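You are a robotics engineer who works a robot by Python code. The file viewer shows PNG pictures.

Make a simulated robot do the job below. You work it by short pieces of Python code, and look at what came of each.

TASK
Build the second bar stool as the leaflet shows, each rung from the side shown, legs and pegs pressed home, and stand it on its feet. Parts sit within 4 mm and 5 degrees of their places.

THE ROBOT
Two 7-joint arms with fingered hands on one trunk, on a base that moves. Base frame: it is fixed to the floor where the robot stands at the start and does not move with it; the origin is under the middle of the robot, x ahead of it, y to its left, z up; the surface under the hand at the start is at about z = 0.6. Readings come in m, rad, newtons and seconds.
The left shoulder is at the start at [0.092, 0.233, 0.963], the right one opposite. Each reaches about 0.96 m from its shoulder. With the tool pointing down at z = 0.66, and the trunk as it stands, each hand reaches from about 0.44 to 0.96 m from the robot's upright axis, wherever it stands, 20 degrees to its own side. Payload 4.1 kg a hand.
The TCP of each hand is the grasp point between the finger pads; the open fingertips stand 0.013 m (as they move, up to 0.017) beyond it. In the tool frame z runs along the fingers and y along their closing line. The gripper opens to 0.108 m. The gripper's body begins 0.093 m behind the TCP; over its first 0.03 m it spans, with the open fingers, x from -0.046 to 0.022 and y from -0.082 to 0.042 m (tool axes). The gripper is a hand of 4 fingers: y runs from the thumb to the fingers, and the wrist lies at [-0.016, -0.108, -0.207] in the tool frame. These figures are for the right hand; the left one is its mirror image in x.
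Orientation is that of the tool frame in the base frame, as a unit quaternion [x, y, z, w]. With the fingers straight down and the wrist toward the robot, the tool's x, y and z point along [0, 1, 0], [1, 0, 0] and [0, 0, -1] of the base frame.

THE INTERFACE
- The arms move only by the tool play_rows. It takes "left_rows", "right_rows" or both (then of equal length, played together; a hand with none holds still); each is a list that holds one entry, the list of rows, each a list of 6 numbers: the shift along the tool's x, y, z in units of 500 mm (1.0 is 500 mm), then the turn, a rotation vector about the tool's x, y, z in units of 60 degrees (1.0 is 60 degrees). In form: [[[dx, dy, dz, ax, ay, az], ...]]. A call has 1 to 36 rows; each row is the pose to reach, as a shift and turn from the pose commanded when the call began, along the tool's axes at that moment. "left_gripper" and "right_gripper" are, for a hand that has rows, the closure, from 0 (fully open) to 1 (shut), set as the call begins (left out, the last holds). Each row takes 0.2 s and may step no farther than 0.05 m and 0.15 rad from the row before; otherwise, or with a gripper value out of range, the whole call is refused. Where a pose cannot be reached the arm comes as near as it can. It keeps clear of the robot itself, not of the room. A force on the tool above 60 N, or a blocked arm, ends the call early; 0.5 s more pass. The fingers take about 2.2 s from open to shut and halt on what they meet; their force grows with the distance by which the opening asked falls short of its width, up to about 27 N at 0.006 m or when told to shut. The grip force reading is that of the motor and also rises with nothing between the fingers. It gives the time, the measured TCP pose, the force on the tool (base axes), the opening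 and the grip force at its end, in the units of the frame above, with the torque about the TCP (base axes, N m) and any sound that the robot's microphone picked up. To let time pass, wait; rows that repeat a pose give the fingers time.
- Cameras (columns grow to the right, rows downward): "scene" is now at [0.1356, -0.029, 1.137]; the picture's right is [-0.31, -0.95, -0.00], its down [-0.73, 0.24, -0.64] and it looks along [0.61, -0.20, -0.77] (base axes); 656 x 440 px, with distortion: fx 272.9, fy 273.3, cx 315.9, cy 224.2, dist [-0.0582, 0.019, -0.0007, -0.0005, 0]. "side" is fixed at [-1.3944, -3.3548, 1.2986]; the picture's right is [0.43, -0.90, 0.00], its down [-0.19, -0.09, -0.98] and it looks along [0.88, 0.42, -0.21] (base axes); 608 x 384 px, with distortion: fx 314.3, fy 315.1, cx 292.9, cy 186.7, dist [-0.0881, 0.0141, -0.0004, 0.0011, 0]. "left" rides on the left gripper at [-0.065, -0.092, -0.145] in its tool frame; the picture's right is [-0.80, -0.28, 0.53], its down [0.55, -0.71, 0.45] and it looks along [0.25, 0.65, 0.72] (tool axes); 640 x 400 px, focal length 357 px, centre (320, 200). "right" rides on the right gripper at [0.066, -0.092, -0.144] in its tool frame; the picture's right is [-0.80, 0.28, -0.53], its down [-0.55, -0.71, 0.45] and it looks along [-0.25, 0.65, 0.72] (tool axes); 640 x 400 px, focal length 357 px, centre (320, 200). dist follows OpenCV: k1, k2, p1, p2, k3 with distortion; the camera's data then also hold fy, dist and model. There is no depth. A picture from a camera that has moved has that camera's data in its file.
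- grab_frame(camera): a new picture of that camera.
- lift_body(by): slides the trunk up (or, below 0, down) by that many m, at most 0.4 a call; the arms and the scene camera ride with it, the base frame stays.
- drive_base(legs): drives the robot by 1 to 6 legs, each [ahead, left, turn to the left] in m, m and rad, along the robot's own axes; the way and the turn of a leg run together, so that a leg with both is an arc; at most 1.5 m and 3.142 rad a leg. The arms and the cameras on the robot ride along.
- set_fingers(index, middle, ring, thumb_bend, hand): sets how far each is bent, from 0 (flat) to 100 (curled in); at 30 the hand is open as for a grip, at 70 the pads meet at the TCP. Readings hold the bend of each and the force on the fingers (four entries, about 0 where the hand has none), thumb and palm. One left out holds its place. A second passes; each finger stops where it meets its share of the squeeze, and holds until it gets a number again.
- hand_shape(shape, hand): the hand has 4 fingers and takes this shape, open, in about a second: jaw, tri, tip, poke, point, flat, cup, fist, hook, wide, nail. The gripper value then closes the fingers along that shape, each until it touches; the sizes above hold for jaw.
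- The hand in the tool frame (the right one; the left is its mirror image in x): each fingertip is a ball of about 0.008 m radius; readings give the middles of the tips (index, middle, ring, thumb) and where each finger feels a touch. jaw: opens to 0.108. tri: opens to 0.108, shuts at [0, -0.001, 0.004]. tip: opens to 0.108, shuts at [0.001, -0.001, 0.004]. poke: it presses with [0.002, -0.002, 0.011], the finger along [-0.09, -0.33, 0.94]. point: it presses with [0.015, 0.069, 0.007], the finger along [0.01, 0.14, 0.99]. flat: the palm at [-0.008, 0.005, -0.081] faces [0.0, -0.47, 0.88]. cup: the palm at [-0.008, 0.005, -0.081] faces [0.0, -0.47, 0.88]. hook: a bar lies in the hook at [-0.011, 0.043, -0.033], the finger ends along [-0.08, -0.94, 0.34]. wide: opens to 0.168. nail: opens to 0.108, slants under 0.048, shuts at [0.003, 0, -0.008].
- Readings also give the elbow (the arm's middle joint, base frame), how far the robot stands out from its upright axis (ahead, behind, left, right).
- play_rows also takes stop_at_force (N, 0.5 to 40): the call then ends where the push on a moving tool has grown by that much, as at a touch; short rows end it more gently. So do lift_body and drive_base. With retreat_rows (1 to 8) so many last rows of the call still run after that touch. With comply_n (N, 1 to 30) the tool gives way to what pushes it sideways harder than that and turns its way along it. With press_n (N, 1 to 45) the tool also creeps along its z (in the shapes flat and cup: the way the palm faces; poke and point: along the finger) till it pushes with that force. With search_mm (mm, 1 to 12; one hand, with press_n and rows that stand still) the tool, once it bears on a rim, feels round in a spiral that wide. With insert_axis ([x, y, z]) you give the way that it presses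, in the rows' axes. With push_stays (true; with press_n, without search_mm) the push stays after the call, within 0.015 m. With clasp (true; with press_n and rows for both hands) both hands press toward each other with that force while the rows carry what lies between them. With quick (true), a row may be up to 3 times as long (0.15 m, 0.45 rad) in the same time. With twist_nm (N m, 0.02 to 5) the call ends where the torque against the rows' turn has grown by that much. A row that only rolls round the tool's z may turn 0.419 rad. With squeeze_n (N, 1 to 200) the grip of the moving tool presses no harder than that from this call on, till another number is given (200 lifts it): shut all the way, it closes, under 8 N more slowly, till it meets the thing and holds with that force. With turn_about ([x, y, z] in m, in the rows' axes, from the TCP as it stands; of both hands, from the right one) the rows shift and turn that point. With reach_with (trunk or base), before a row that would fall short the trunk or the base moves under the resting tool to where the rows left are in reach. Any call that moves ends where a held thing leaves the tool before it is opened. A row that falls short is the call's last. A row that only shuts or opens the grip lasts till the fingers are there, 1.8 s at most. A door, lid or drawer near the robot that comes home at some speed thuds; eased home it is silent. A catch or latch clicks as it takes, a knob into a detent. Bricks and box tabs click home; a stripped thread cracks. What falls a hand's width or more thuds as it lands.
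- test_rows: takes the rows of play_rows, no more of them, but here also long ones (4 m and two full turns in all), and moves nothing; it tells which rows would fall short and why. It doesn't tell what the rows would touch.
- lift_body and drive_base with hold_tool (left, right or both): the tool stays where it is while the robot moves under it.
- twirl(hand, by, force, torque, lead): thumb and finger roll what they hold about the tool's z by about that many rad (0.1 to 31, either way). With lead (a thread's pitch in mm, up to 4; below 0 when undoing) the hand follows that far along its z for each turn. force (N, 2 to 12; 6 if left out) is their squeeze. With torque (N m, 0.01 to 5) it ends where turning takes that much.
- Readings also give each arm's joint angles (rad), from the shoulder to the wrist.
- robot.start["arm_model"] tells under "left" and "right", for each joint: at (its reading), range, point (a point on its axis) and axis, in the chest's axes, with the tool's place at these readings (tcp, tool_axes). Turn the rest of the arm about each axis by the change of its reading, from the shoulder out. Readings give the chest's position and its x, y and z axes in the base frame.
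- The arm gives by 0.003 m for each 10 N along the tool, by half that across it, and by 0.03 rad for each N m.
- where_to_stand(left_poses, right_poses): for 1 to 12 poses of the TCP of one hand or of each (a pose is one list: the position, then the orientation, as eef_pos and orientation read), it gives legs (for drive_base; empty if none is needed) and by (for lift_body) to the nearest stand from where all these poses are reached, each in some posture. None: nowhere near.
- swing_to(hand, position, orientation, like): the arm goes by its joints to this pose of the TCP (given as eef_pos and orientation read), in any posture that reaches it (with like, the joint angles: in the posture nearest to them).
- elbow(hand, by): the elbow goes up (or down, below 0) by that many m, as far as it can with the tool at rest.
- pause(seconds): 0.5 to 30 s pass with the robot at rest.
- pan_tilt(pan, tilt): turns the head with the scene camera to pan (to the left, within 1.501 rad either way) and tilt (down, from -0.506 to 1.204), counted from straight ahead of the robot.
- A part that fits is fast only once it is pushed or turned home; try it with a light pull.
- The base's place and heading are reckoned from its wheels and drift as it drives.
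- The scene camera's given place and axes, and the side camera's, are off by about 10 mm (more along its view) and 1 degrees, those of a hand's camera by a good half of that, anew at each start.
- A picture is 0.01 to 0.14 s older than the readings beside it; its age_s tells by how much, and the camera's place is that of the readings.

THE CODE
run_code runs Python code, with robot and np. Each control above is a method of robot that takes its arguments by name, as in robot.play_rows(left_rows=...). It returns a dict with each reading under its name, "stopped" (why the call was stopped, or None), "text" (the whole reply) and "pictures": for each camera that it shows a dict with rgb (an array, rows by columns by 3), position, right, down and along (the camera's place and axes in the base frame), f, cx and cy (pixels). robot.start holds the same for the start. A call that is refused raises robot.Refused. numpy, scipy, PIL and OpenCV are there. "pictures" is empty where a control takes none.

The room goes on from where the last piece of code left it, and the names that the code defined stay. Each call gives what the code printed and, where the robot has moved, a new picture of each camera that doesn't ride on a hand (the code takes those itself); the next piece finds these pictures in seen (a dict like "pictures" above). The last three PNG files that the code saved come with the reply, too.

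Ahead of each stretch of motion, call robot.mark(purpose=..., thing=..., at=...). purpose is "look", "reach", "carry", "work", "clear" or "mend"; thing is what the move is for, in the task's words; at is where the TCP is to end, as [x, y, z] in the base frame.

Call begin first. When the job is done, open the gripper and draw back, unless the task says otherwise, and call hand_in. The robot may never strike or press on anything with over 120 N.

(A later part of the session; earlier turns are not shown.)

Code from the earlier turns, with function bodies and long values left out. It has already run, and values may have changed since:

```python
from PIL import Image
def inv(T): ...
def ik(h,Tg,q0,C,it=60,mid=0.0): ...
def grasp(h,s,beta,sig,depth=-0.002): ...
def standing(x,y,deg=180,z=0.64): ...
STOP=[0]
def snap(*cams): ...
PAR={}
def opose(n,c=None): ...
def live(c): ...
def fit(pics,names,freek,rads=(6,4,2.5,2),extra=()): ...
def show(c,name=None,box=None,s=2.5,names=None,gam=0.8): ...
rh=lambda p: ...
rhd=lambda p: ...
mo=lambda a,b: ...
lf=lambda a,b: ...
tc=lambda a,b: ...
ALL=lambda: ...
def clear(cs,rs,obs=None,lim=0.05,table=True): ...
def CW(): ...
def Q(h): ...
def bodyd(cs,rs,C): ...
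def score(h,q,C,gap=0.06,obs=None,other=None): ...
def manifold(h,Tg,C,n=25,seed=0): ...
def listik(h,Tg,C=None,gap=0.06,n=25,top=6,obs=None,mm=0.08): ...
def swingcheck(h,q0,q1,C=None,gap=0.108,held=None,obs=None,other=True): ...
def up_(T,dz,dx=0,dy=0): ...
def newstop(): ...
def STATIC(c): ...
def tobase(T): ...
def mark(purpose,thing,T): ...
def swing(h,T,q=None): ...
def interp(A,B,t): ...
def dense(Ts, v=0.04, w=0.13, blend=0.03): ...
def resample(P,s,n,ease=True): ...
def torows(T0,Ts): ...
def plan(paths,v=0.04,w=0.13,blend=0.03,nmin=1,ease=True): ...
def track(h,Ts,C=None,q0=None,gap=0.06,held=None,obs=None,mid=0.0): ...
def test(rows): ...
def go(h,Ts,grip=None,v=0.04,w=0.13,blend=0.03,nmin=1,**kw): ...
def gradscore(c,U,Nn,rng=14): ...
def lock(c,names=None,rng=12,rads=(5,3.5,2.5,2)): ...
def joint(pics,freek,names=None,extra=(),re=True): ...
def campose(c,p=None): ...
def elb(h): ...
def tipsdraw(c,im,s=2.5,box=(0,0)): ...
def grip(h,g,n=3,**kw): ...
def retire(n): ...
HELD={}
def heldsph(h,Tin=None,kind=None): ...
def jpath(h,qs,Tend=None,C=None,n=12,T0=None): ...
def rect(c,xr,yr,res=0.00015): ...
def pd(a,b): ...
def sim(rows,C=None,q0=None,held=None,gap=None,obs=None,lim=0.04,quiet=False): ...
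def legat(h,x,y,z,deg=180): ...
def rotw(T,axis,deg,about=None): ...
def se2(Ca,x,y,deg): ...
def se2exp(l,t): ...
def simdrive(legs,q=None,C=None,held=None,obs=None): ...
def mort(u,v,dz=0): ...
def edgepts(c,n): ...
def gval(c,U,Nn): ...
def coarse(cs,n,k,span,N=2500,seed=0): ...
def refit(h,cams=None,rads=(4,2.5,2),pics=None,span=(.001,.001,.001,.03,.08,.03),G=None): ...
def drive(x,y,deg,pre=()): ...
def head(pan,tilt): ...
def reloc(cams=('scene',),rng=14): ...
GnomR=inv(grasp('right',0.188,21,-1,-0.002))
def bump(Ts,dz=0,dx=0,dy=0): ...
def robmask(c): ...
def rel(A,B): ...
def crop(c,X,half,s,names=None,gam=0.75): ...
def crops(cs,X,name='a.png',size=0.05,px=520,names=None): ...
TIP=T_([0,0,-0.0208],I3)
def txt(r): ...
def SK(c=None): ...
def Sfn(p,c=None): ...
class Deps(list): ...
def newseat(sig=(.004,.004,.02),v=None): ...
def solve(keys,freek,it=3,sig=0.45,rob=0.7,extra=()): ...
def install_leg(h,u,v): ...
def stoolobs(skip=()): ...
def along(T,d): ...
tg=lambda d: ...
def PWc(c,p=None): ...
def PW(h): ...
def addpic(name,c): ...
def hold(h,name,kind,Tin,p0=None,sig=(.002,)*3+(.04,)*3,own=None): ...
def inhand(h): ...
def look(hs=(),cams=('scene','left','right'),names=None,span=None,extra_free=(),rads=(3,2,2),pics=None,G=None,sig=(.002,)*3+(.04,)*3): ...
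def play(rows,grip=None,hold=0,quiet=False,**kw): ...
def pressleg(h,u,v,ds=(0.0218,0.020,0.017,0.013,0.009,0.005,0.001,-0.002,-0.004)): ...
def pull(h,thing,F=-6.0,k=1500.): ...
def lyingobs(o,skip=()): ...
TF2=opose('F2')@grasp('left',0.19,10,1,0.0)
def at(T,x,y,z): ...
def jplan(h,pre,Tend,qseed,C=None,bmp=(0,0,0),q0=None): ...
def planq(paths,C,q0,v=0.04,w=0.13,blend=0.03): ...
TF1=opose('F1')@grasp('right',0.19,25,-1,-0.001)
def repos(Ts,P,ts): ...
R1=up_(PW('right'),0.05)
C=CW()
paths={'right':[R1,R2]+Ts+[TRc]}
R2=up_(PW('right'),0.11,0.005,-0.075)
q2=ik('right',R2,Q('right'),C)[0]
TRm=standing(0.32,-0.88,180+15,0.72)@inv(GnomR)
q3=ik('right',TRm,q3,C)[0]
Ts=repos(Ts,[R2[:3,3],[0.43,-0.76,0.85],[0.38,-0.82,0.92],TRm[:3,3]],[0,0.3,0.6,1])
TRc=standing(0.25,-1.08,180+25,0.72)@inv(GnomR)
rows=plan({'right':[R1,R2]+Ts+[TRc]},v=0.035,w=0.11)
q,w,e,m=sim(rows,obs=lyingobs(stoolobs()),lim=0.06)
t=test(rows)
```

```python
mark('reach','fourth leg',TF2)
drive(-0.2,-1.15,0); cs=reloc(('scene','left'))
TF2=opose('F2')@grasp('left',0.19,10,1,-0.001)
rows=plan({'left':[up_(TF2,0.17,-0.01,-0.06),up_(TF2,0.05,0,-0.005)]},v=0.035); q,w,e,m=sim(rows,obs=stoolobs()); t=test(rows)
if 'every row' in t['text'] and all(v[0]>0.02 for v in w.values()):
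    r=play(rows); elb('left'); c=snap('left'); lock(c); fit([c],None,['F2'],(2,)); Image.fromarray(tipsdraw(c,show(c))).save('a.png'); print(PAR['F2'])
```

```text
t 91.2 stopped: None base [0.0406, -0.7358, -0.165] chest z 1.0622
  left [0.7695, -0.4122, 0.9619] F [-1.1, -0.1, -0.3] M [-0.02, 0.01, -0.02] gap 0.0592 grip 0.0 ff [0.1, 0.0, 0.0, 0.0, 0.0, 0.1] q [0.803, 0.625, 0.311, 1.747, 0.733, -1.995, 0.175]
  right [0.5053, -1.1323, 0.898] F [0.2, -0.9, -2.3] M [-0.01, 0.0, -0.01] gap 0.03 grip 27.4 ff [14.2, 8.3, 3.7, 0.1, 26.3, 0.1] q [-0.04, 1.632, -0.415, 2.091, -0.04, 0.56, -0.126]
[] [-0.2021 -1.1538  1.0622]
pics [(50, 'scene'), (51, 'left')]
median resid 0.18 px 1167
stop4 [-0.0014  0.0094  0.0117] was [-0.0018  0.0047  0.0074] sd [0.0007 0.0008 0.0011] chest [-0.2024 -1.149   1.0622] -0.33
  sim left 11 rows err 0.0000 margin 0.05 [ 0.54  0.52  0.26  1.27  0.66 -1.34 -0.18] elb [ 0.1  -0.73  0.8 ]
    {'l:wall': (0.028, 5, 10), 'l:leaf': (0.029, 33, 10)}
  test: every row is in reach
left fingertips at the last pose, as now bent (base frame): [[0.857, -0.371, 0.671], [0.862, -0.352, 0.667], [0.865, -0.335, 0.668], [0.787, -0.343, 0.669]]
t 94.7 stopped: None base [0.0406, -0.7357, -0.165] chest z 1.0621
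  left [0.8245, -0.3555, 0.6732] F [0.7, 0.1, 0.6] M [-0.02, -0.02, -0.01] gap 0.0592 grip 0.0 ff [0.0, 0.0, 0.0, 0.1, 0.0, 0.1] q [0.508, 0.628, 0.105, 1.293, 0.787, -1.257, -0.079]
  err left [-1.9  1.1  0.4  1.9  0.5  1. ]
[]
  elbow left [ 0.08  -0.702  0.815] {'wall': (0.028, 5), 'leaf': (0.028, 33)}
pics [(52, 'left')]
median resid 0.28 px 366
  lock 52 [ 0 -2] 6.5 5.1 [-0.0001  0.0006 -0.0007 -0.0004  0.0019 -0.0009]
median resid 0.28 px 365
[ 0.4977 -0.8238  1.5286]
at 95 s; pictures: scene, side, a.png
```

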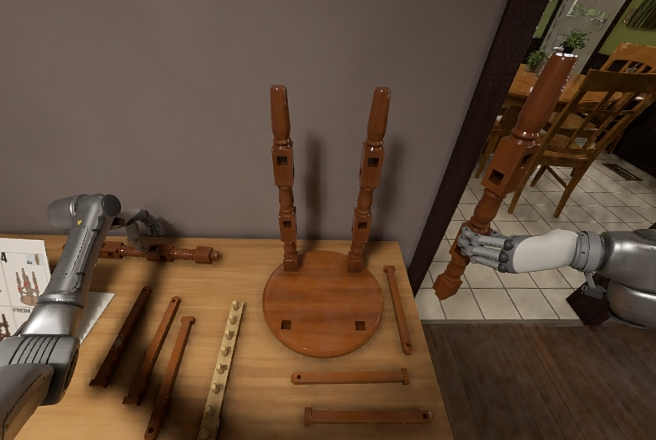

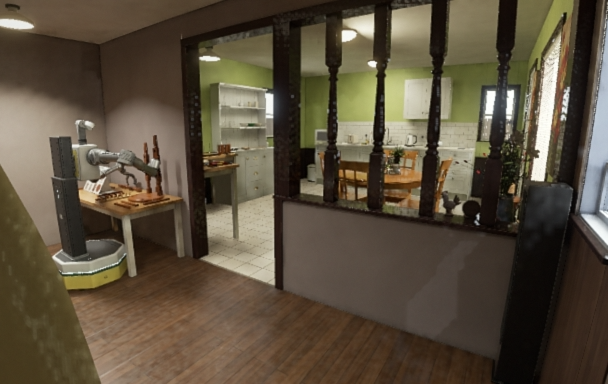

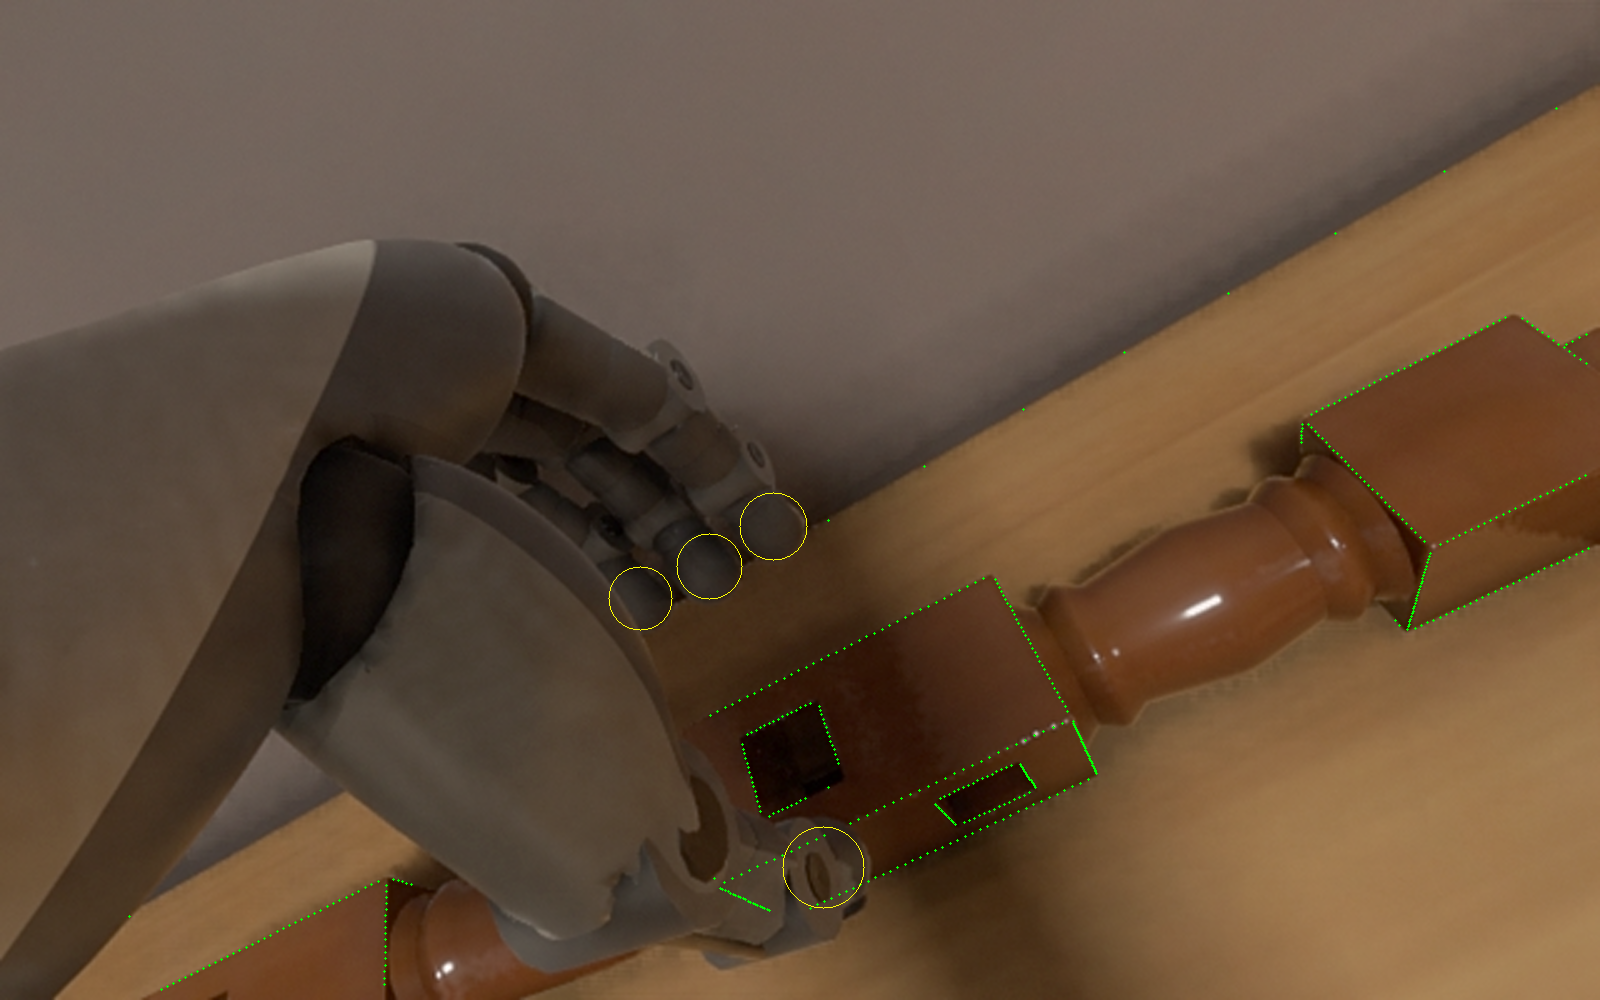

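```python
TF2=opose('F2')@grasp('left',0.19,10,1,-0.001)
r=go('left',TF2,v=0.025); r=grip('left',1.0,1,squeeze_n=200)
retire('F2'); hold('left','F2','leg',inv(PW('left'))@opose('F2'))
cs=look(['left'],cams=('left',))
C=CW(); GnL=inv(grasp('left',0.19,4,1,-0.001))
L1=up_(PW('left'),0.05); L2=up_(PW('left'),0.13,-0.03,-0.09); q2=ik('left',L2,Q('left'),C)[0]
TLm=standing(0.37,-0.93,180,0.72)@inv(GnL); q3=ik('left',TLm,[0.7,1.0,-0.8,2.1,0.2,-0.5,-0.2],C)[0]; print(q3)
Ts=repos(jpath('left',[q2,q3],TLm,T0=L2),[L2[:3,3],[0.44,-0.80,0.85],[0.39,-0.87,0.91],TLm[:3,3]],[0,0.3,0.6,1])
rows=plan({'left':[L1,L2]+Ts},v=0.035,w=0.11); q,w,e,m=sim(rows,obs=stoolobs(),lim=0.06); C4=simdrive([se2(CW(),-0.4,-1.173,0)],q,obs=stoolobs()); t=test(rows)
```

```text
t 96.0 stopped: None base [0.0406, -0.7357, -0.165] chest z 1.0621
  left [0.8223, -0.3483, 0.6229] F [0.0, 0.5, 0.1] M [0.02, -0.01, -0.03] gap 0.0592 grip 0.0 ff [0.1, 0.1, 0.0, 0.0, 0.1, 0.0] q [0.494, 0.604, 0.093, 1.183, 0.799, -1.152, -0.157]
  err left [ 1.7 -1.1  0.7  3.4 -0.9  0.3]
[]
t 97.9 stopped: None base [0.0406, -0.7357, -0.165] chest z 1.0621
  left [0.8221, -0.3485, 0.6225] F [-0.1, 0.0, -1.1] M [0.01, -0.06, -0.09] gap 0.0328 grip 26.9 ff [13.2, 7.8, 3.7, 0.1, 24.7, 0.2] q [0.492, 0.604, 0.093, 1.183, 0.799, -1.152, -0.159]
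  tips [[-0.0086, 0.0257, 0.0044], [0.0091, 0.0262, 0.0034], [0.0264, 0.0272, 0.0003], [0.0011, -0.0239, 0.003]] ['left_mean force: [0.26, -0.1, 0.02]', 'left_touch: [[-0.008, 0.0213, 0.0036], [0.008, 0.0218, 0.0037], [0.0271, 0.0211, -0.0002], [0.001, -0.0188, 0.0032]]', 'right_mean force: [0.14, -0.16, -3.29]', 'right_touch: [[0.0092, 0.0174, 0.0036], [-0.0092, 0.0181, 0.0038], [-0.0259, 0.02, -0.0004], [-0.0017, -0.0215, 0.0028]]']
pics [(53, 'left')]
median resid 0.30 px 330
  inhand left change [-1.1  0.3 -0.5 -2.4  1.1  2.1] sd [0.1 0.1 0.1 3.2 1.1 1. ]
  pic d [array([ 0.3, -0. , -0.2, -0.5,  0.6, -0. ])]
[ 0.1313  1.0732 -0.5684  2.3261 -0.2862 -0.3299 -0.3097]
  sim left 27 rows err 0.0001 margin 0.07 [ 0.11  1.02 -0.53  2.36 -0.14 -0.36 -0.49] elb [-0.07 -0.59  0.85]
    {'l:held-wall': (0.057, 15, 0), 'l:held-table': (0.011, 4, 0), 'l:wall': (0.032, 7, 0), 'l:table': (0.05, 5, 0), 'l:leaf': (0.025, 33, 1)}
  drive [[-0.197 -0.025  0.006]] {}
  test: every row is in reach
left fingertips at the last pose, as now bent (base frame): [[0.643, -0.64, 0.893], [0.644, -0.64, 0.91], [0.641, -0.64, 0.929], [0.65, -0.59, 0.902]]
at 98 s; pictures: scene, side
```

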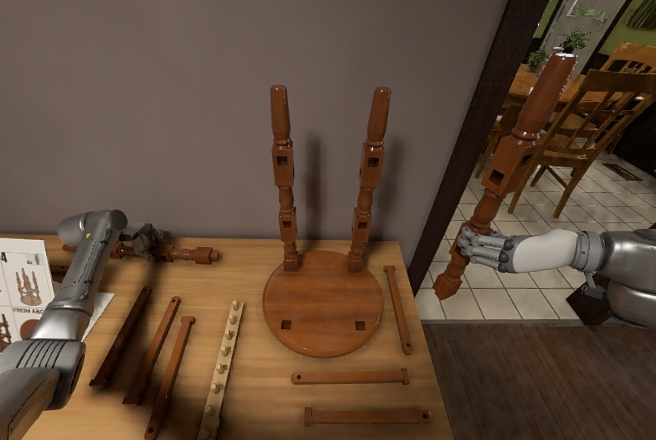

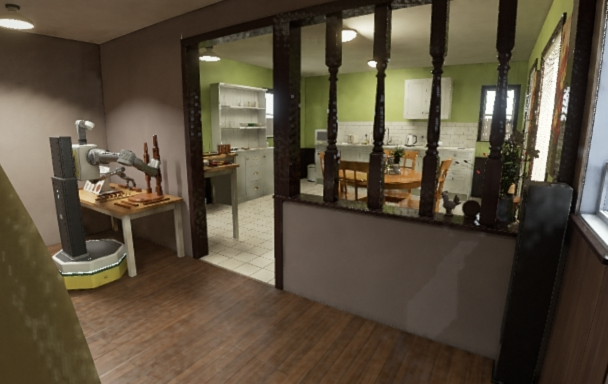

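```python
mark('carry','fourth leg to the near left mortise',mort(-1,1,0.03)@inv(GnL))
r=play(rows); drive(-0.42,-1.173,0)
cs=reloc(('scene','left','right'))
cs=look(['left','right'],pics=cs,span=(.001,.001,.001,.03,.08,.03),G={'left':GnL},extra_free=['stop%d'%STOP[0]])
show(cs[0],'a.png'); show(cs[1],'b.png',s=2)
TL1=mort(-1,1,0.026)@inv(inhand('left')); TRw=up_(mort(-1,-1,0.075),0,-0.05,-0.09)@inv(inhand('right'))
rows=plan({'left':[up_(TL1,0.04),TL1],'right':[TRw]},v=0.03,w=0.08); q,w,e,m=sim(rows,obs=stoolobs(),lim=0.06); t=test(rows)
```

```text
t 103.8 stopped: None base [0.0406, -0.7357, -0.165] chest z 1.0604
  left [0.6431, -0.6135, 0.9009] F [-0.2, -0.2, -4.0] M [-0.01, 0.03, 0.0] gap 0.0316 grip 26.8 ff [14.3, 8.3, 4.3, 0.1, 27.1, 0.0] q [0.103, 1.021, -0.522, 2.363, -0.14, -0.368, -0.487]
  err left [-0.7  1.6 -0.2  1.1 -2.5 -7.9]
[]
t 106.1 stopped: None base [-0.1775, -0.727, -0.16] chest z 1.0614
  left [0.4224, -0.6026, 0.9013] F [0.4, 0.2, -3.7] M [0.01, 0.01, -0.02] gap 0.0316 grip 26.9 ff [14.1, 8.1, 4.2, 0.1, 26.4, 0.0] q [0.103, 1.021, -0.522, 2.363, -0.14, -0.368, -0.487]
  right [0.286, -1.1224, 0.8993] F [0.2, -0.1, -3.0] M [-0.02, 0.05, -0.03] gap 0.0293 grip 27.2 ff [15.1, 9.1, 3.5, 0.0, 28.0, 0.0] q [-0.035, 1.632, -0.421, 2.089, -0.042, 0.56, -0.122]
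[] [-0.4217 -1.1748  1.0614]
pics [(54, 'scene'), (55, 'left'), (56, 'right')]
median resid 0.23 px 2015
stop5 [0.0017 0.0064 0.0159] was [-0.0015  0.0069  0.0117] sd [0.0005 0.0006 0.0008] chest [-0.4185 -1.1748  1.0614] -0.01
median resid 0.24 px 2998
  inhand left change [-1.7  0.3  0.1  1.  -2.4  0.9] sd [0.1 0.1 0.1 2.8 0.7 0.7]
  inhand right change [-0.3  0.2  0.  -0.7  0.2 12.5] sd [0.1 0.1 0.2 3.  0.9 1.2]
  pic d [array([-0.3,  0.8, -0.5, -0.8,  0.6,  1.2]), array([-0.5,  0.3,  0.9,  0.8, -0.5,  2.4]), array([-0.2,  0.5,  0.4, -0.1,  1.8,  1.5])]
  sim left 9 rows err 0.0001 margin 0.17 [ 0.43  0.63 -0.76  1.95 -0.21 -0.4  -0.58] elb [-0.17 -0.74  0.78]
  sim right 9 rows err 0.0000 margin 0.30 [ 0.72  1.25 -1.09  2.2  -0.17 -0.42  0.1 ] elb [-0.16 -1.74  0.99]
    {'l:held-seat': (0.005, 0, 8)}
  test: every row is in reach
left fingertips at the last pose, as now bent (base frame): [[0.514, -0.772, 0.832], [0.515, -0.773, 0.851], [0.512, -0.772, 0.868], [0.522, -0.723, 0.843]]
right fingertips at the last pose, as now bent (base frame): [[0.423, -0.988, 0.882], [0.429, -0.988, 0.899], [0.431, -0.988, 0.917], [0.418, -1.037, 0.893]]
at 106 s; pictures: scene, side, a.png, b.png
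```

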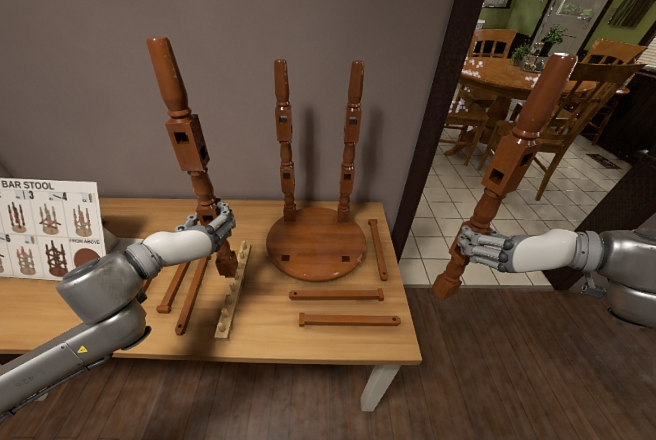

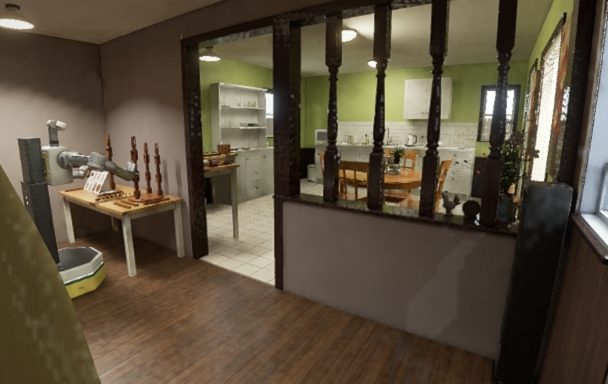

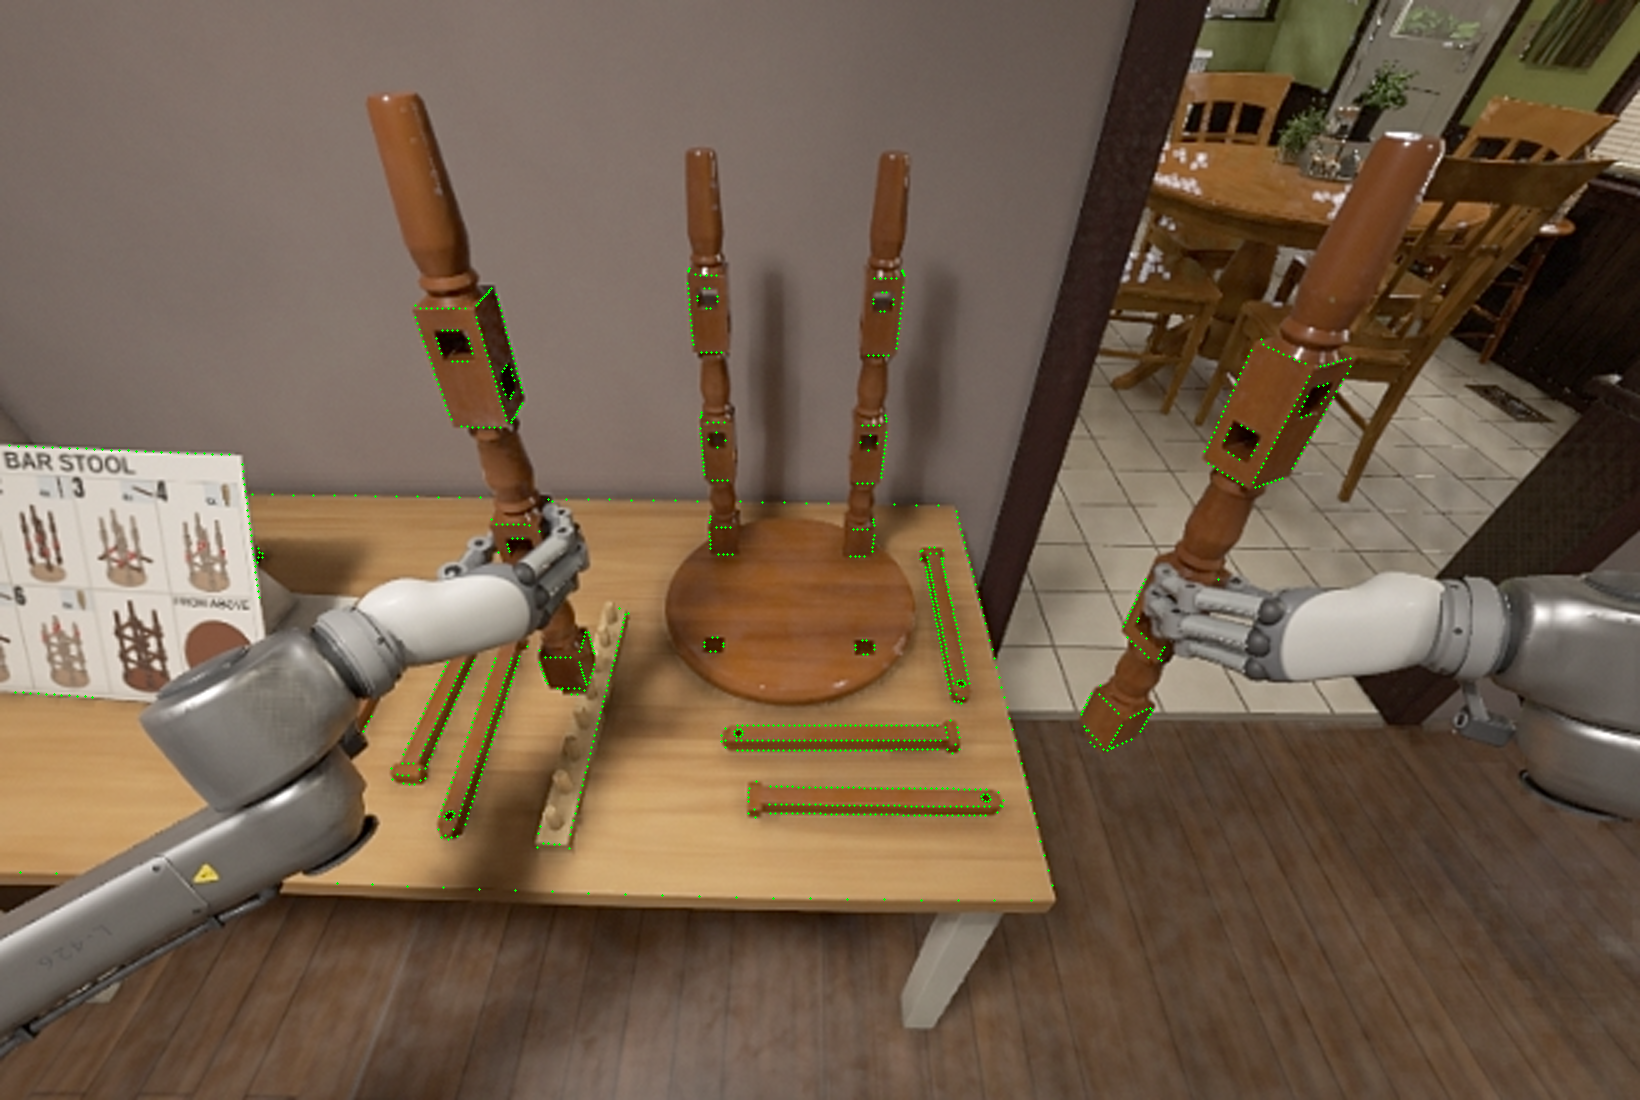

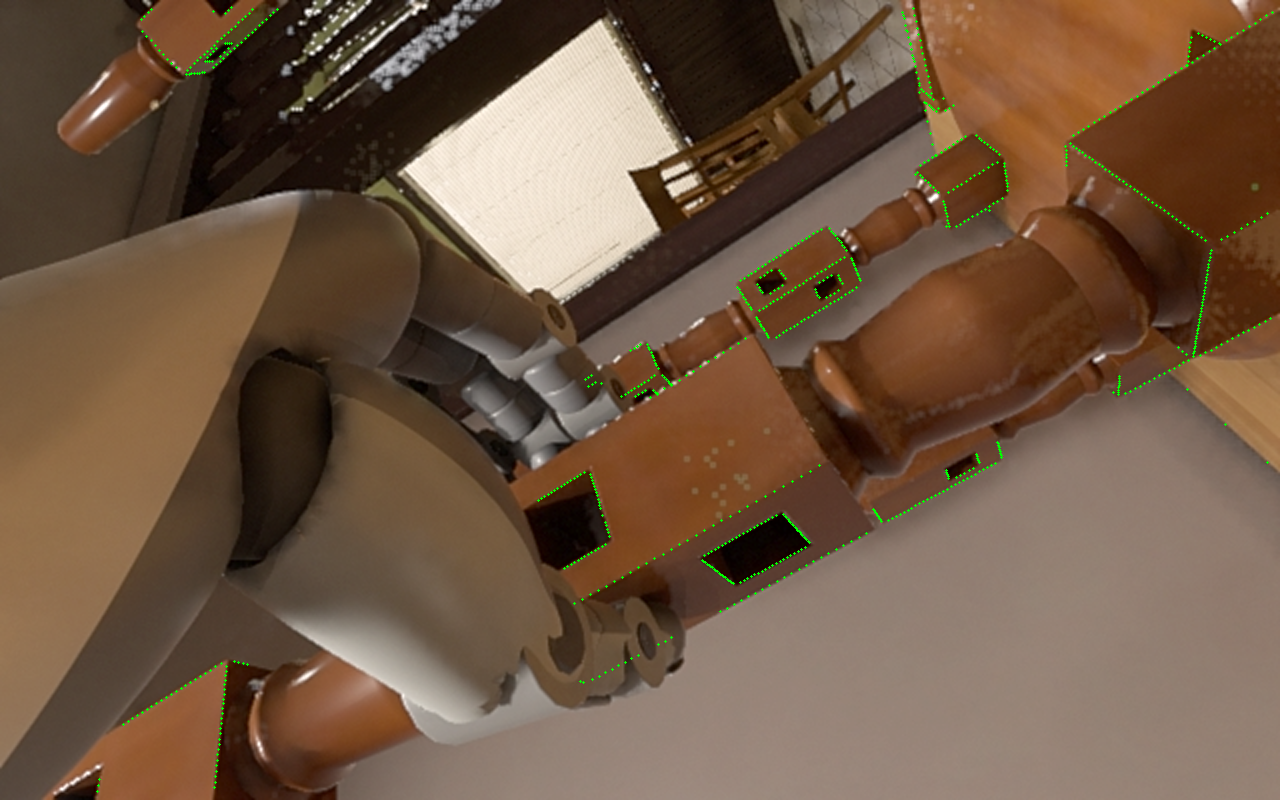

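```python
r=play(rows,hold=1)
cs=look(['left','right'],extra_free=[SK()]); print(PAR[SK()],'tip vs mortise',rel(mort(-1,1),opose(HELD['left'])@TIP)); crops([cs[0],cs[2]],mort(-1,1,0.01)[:3,3],px=700)
```

```text
t 108.6 stopped: None base [-0.1774, -0.727, -0.16] chest z 1.0609
  left [0.5171, -0.7457, 0.8416] F [-0.8, -0.5, -3.3] M [0.02, -0.06, 0.02] gap 0.0316 grip 27.0 ff [13.6, 8.2, 4.4, 0.1, 26.2, 0.0] q [0.429, 0.632, -0.757, 1.958, -0.211, -0.407, -0.571]
  right [0.4178, -1.0112, 0.8903] F [-0.5, 1.0, -3.1] M [0.03, -0.02, 0.02] gap 0.0293 grip 27.1 ff [15.2, 9.1, 3.5, 0.0, 27.9, 0.1] q [0.723, 1.26, -1.086, 2.222, -0.161, -0.429, 0.091]
  err left [-2.5 -1.5 -1.4  4.5 -1.6 -5.6]
  err right [ 1.5  0.6  0.2  3.5 -1.  -5.1]
[]
pics [(57, 'scene'), (58, 'left'), (59, 'right')]
median resid 0.24 px 2254
  inhand left change [-0.2 -0.   0.2  4.   6.4  2.3] sd [0.1 0.1 0.1 3.1 0.6 0.8]
  inhand right change [ 0.2  0.1  0.2  6.  -4.7  3.3] sd [0.1 0.1 0.2 2.9 1.  1.2]
  pic d [array([-0.1, -0. , -0.7, -1.6,  0.5,  1.1]), array([ 0.8,  0.4, -0.5, -0.7,  0.7,  1.3]), array([-0.8,  1.6,  0.8, -0. ,  2.3,  0.9])]
[ 0.3599 -1.1731  0.0028] tip vs mortise [-2.57 -1.36  5.54  0.1   0.26  0.31]
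at 109 s; pictures: scene, side, a.png
```

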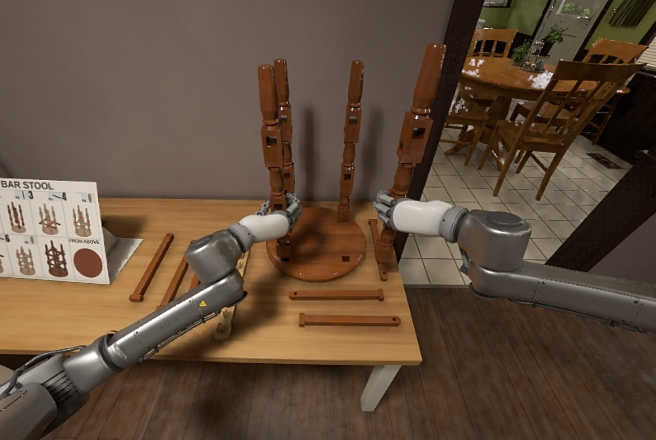

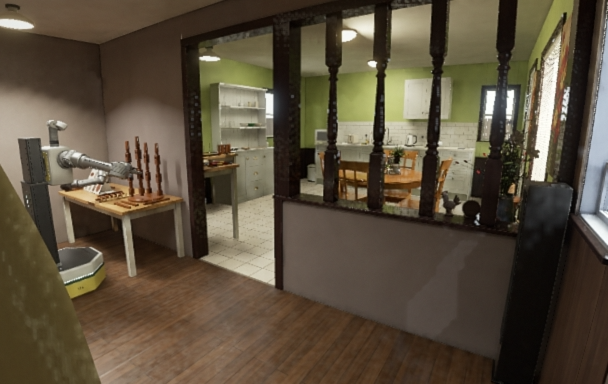

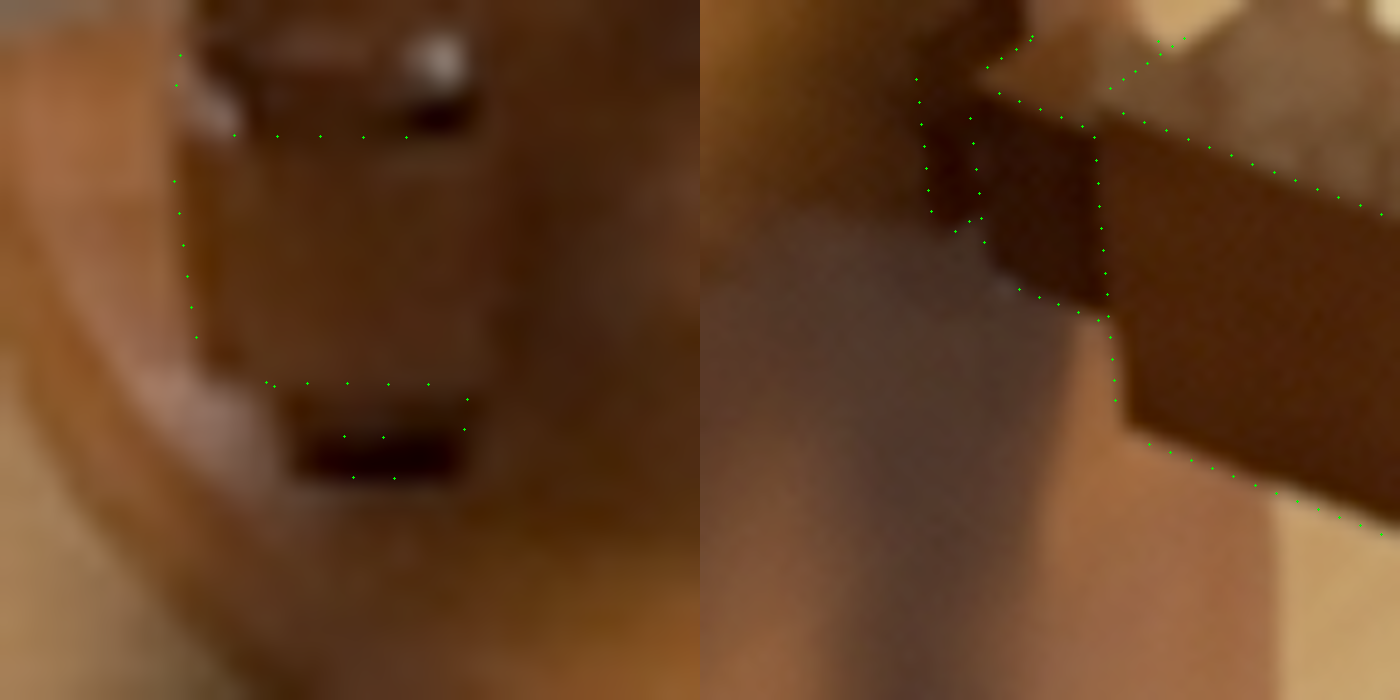

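```python
def pressleg(h,u,v):
    G=inhand(h); tg=lambda d:mort(u,v,d)@inv(G); d0=(inv(mort(u,v))@opose(HELD[h]))[2,3]
    mark('work','press the leg into the seat',tg(0))
    r=play({h:[tg(d) for d in (d0-0.001,0.0232,0.0215,0.019,0.015,0.010,0.005,0.001,-0.002,-0.005,-0.008,-0.010)]},stop_at_force=14); print('  shoulder',rel(mort(u,v),opose(HELD[h])))
    if 'snap' not in r['text']: return False
    r=pull(h,'leg',-5.0,1700.); return True
ok=pressleg('left',-1,1); print(ok)
```

```text
t 110.5 stopped: stopped in row 7 (left hand): the force on the tool changed by as much as was asked; the commanded pose now lies on the row's line, as far along as the tool got base [-0.1774, -0.727, -0.16] chest z 1.0607
  left [0.5135, -0.7484, 0.836] F [0.3, 0.9, 1.1] M [0.15, -0.01, -0.01] gap 0.0315 grip 26.8 ff [13.1, 7.2, 4.0, 0.0, 25.3, 0.1] q [0.426, 0.628, -0.764, 1.951, -0.216, -0.394, -0.574]
  err left [  0.4   1.8 -31.7  -1.9   4.5   5.3]
["stopped in row 7 (left hand): the force on the tool changed by as much as was asked; the commanded pose now lies on the row's line, as far along as the tool got"]
  shoulder [-0.41  1.47 21.67 -0.11  0.26 -0.3 ]
False
at 111 s; pictures: scene, side
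```

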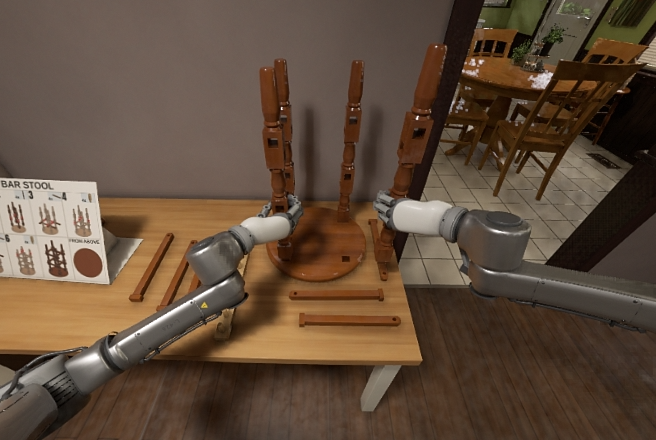

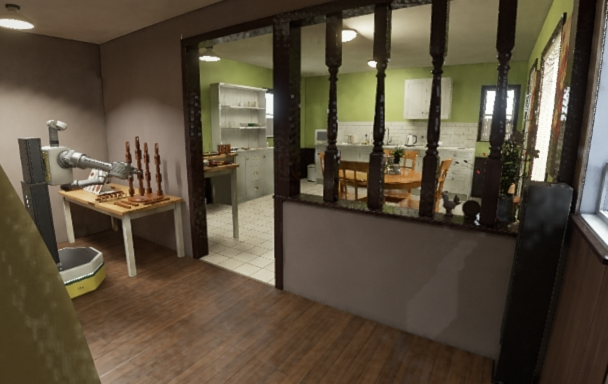

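```python
cs=look(['left'],extra_free=[SK()]); print(PAR[SK()],'tip vs mortise',rel(mort(-1,1),opose(HELD['left'])@TIP)); crops([cs[0],cs[2]],mort(-1,1,0.01)[:3,3],px=700)
```

```text
pics [(60, 'scene'), (61, 'left'), (62, 'right')]
median resid 0.24 px 2245
  inhand left change [  0.8   0.1   0.    2.1 -10.3  -7.9] sd [0.1 0.1 0.1 3.1 0.7 0.8]
  pic d [array([-0.5, -0. , -0.3, -1.6,  0.6,  0.8]), array([ 0.7, -0.4, -1. , -1.6,  0.5, -1.1]), array([-1.5,  1.5,  1.1, -0. ,  1.4,  1.1])]
[ 0.3596 -1.1731  0.0025] tip vs mortise [ 0.84  3.18  1.16  0.4  -0.33 -0.05]
at 111 s; pictures: a.png
```

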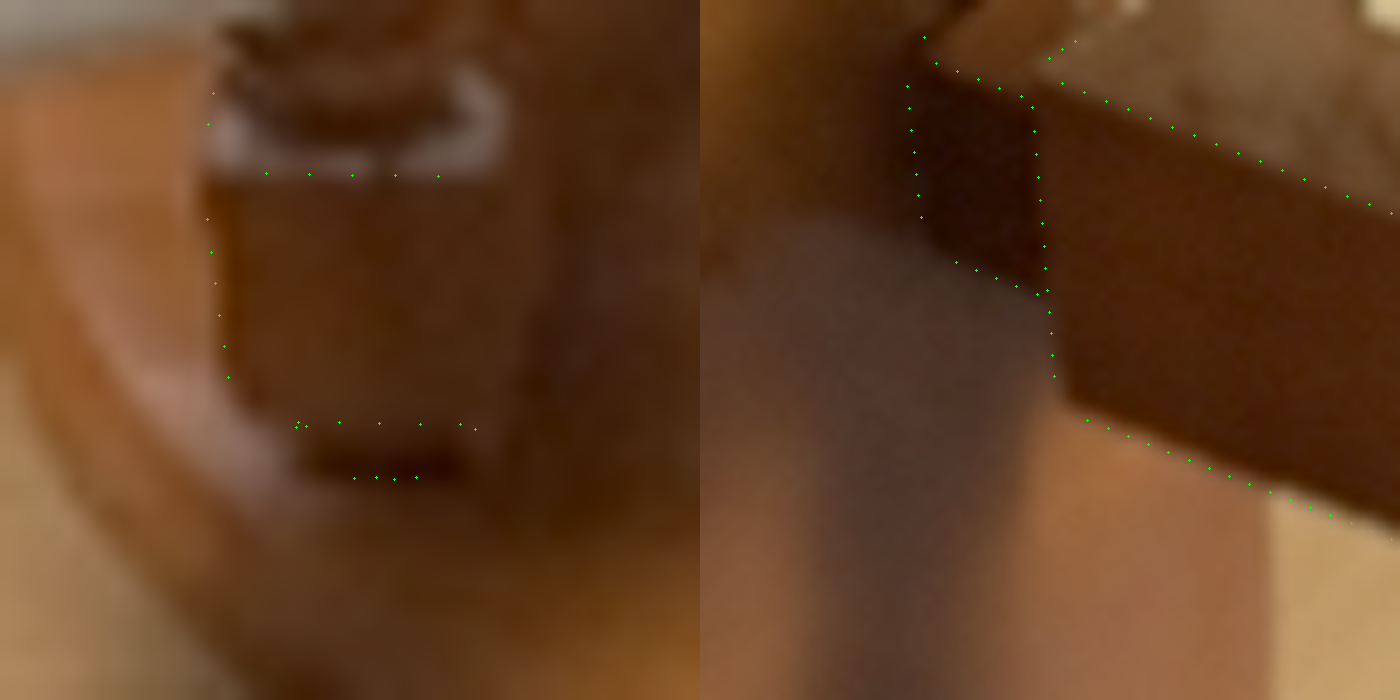

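```python
G=inhand('left'); tg=lambda d:mort(-1,1,d)@inv(G); T0=PW('left')
mark('mend','fourth leg off the rim',tg(0.024))
r=play({'left':[up_(T0,0.005),interp(up_(T0,0.009),tg(0.031),.6),tg(0.031),tg(0.029),tg(0.0265),tg(0.0255)]})
cs=look(['left'],extra_free=[SK()]); print(PAR[SK()],'tip vs mortise',rel(mort(-1,1),opose(HELD['left'])@TIP)); crops([cs[0],cs[2]],mort(-1,1,0.01)[:3,3],px=700)
```

```text
t 113.0 stopped: None base [-0.1774, -0.727, -0.16] chest z 1.0609
  left [0.5121, -0.7479, 0.8389] F [0.2, 1.3, -3.3] M [0.02, 0.04, -0.03] gap 0.0315 grip 26.6 ff [14.0, 7.5, 4.4, 0.1, 26.0, 0.0] q [0.422, 0.634, -0.764, 1.963, -0.222, -0.401, -0.574]
  err left [ 1.5  1.7  0.1  1.3 -4.8 -1.6]
[]
pics [(63, 'scene'), (64, 'left'), (65, 'right')]
median resid 0.24 px 2245
  inhand left change [ -0.4   0.1  -0.    2.7   7.5 -12.6] sd [0.1 0.1 0.1 3.1 0.7 0.7]
  pic d [array([-0.3, -0.1, -0.6, -1.7,  0.5,  0.9]), array([ 0.3, -0.4, -1. ,  0.6,  1.3, -1.2]), array([-0.9,  1.6,  1. , -0. ,  2.3,  1.4])]
[ 0.3601 -1.1731  0.0023] tip vs mortise [2.13 4.05 2.68 0.88 0.21 0.18]
at 113 s; pictures: scene, side, a.png
```

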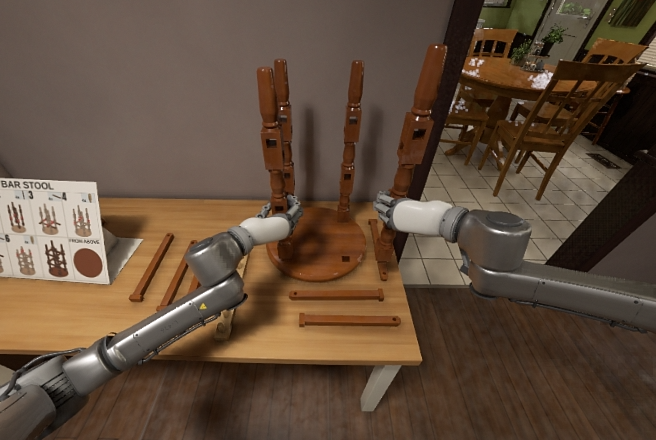

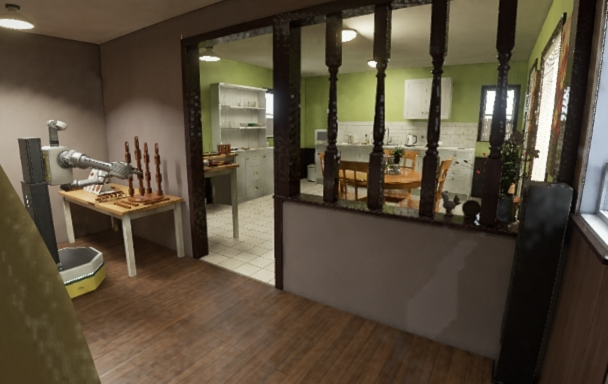

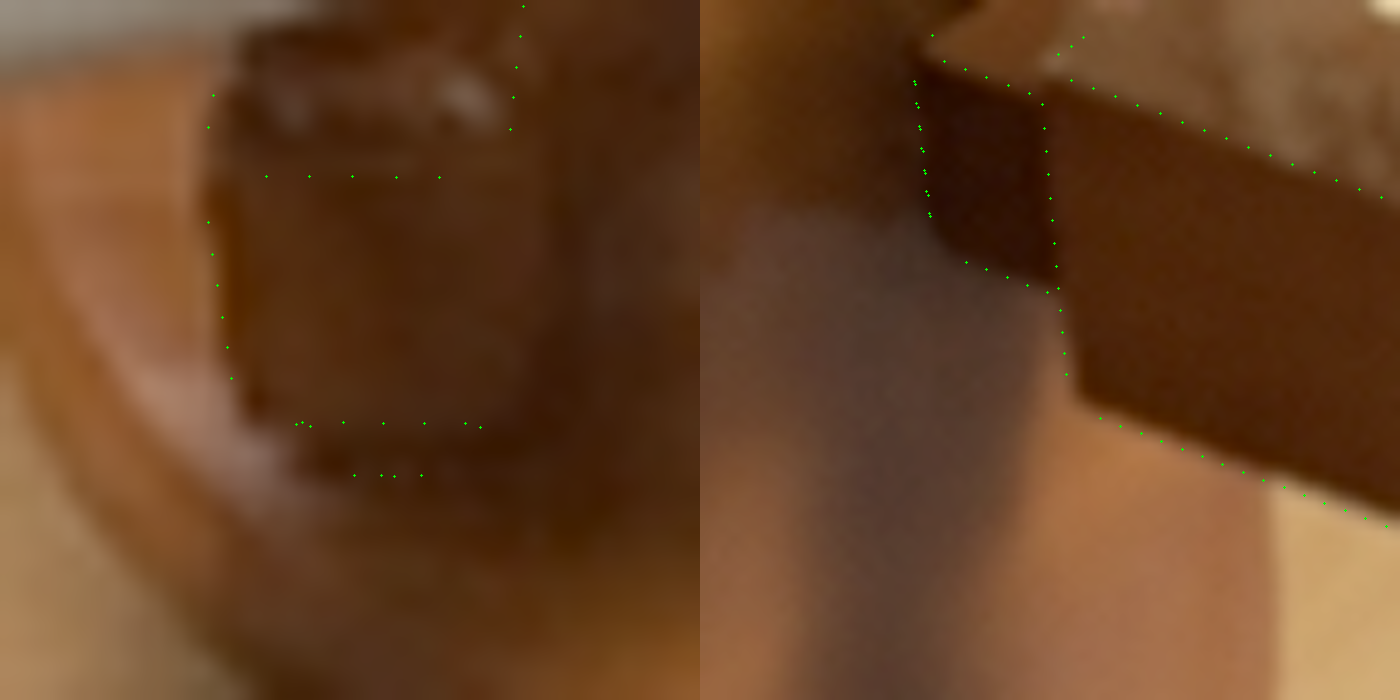

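```python
G=inhand('left'); tg=lambda d:mort(-1,1,d)@inv(G); T0=PW('left')
r=play({'left':[interp(T0,tg(0.0238),.5),tg(0.0238),tg(0.0238)]})
cs=look(['left'],extra_free=[SK()]); print(PAR[SK()],'tip vs mortise',rel(mort(-1,1),opose(HELD['left'])@TIP)); crops([cs[0],cs[2]],mort(-1,1,0.01)[:3,3],px=700)
```

```text
t 114.1 stopped: None base [-0.1774, -0.727, -0.16] chest z 1.0609
  left [0.5143, -0.7455, 0.8391] F [-0.1, -0.4, -2.2] M [0.01, 0.04, 0.0] gap 0.0316 grip 26.9 ff [14.0, 7.9, 3.8, 0.0, 25.7, 0.1] q [0.438, 0.649, -0.777, 1.962, -0.209, -0.412, -0.576]
  err left [ 0.3 -0.9 -1.4 -3.2  2.8 -2.1]
[]
pics [(66, 'scene'), (67, 'left'), (68, 'right')]
median resid 0.25 px 2249
  inhand left change [-0.2  0.  -0.1 -1.   7.3  6.7] sd [0.1 0.1 0.1 3.1 0.7 0.8]
  pic d [array([-0.3, -0.1, -0.6, -1.6,  0.6,  1. ]), array([-0.3,  0.2,  0.1,  0.5, -0.1,  1.3]), array([-0.9,  1.5,  0.8, -0.1,  2.6,  1.1])]
[ 0.3598 -1.1731  0.0026] tip vs mortise [-1.85 -3.09  2.57 -0.59  0.53  0.07]
at 114 s; pictures: scene, side, a.png
```

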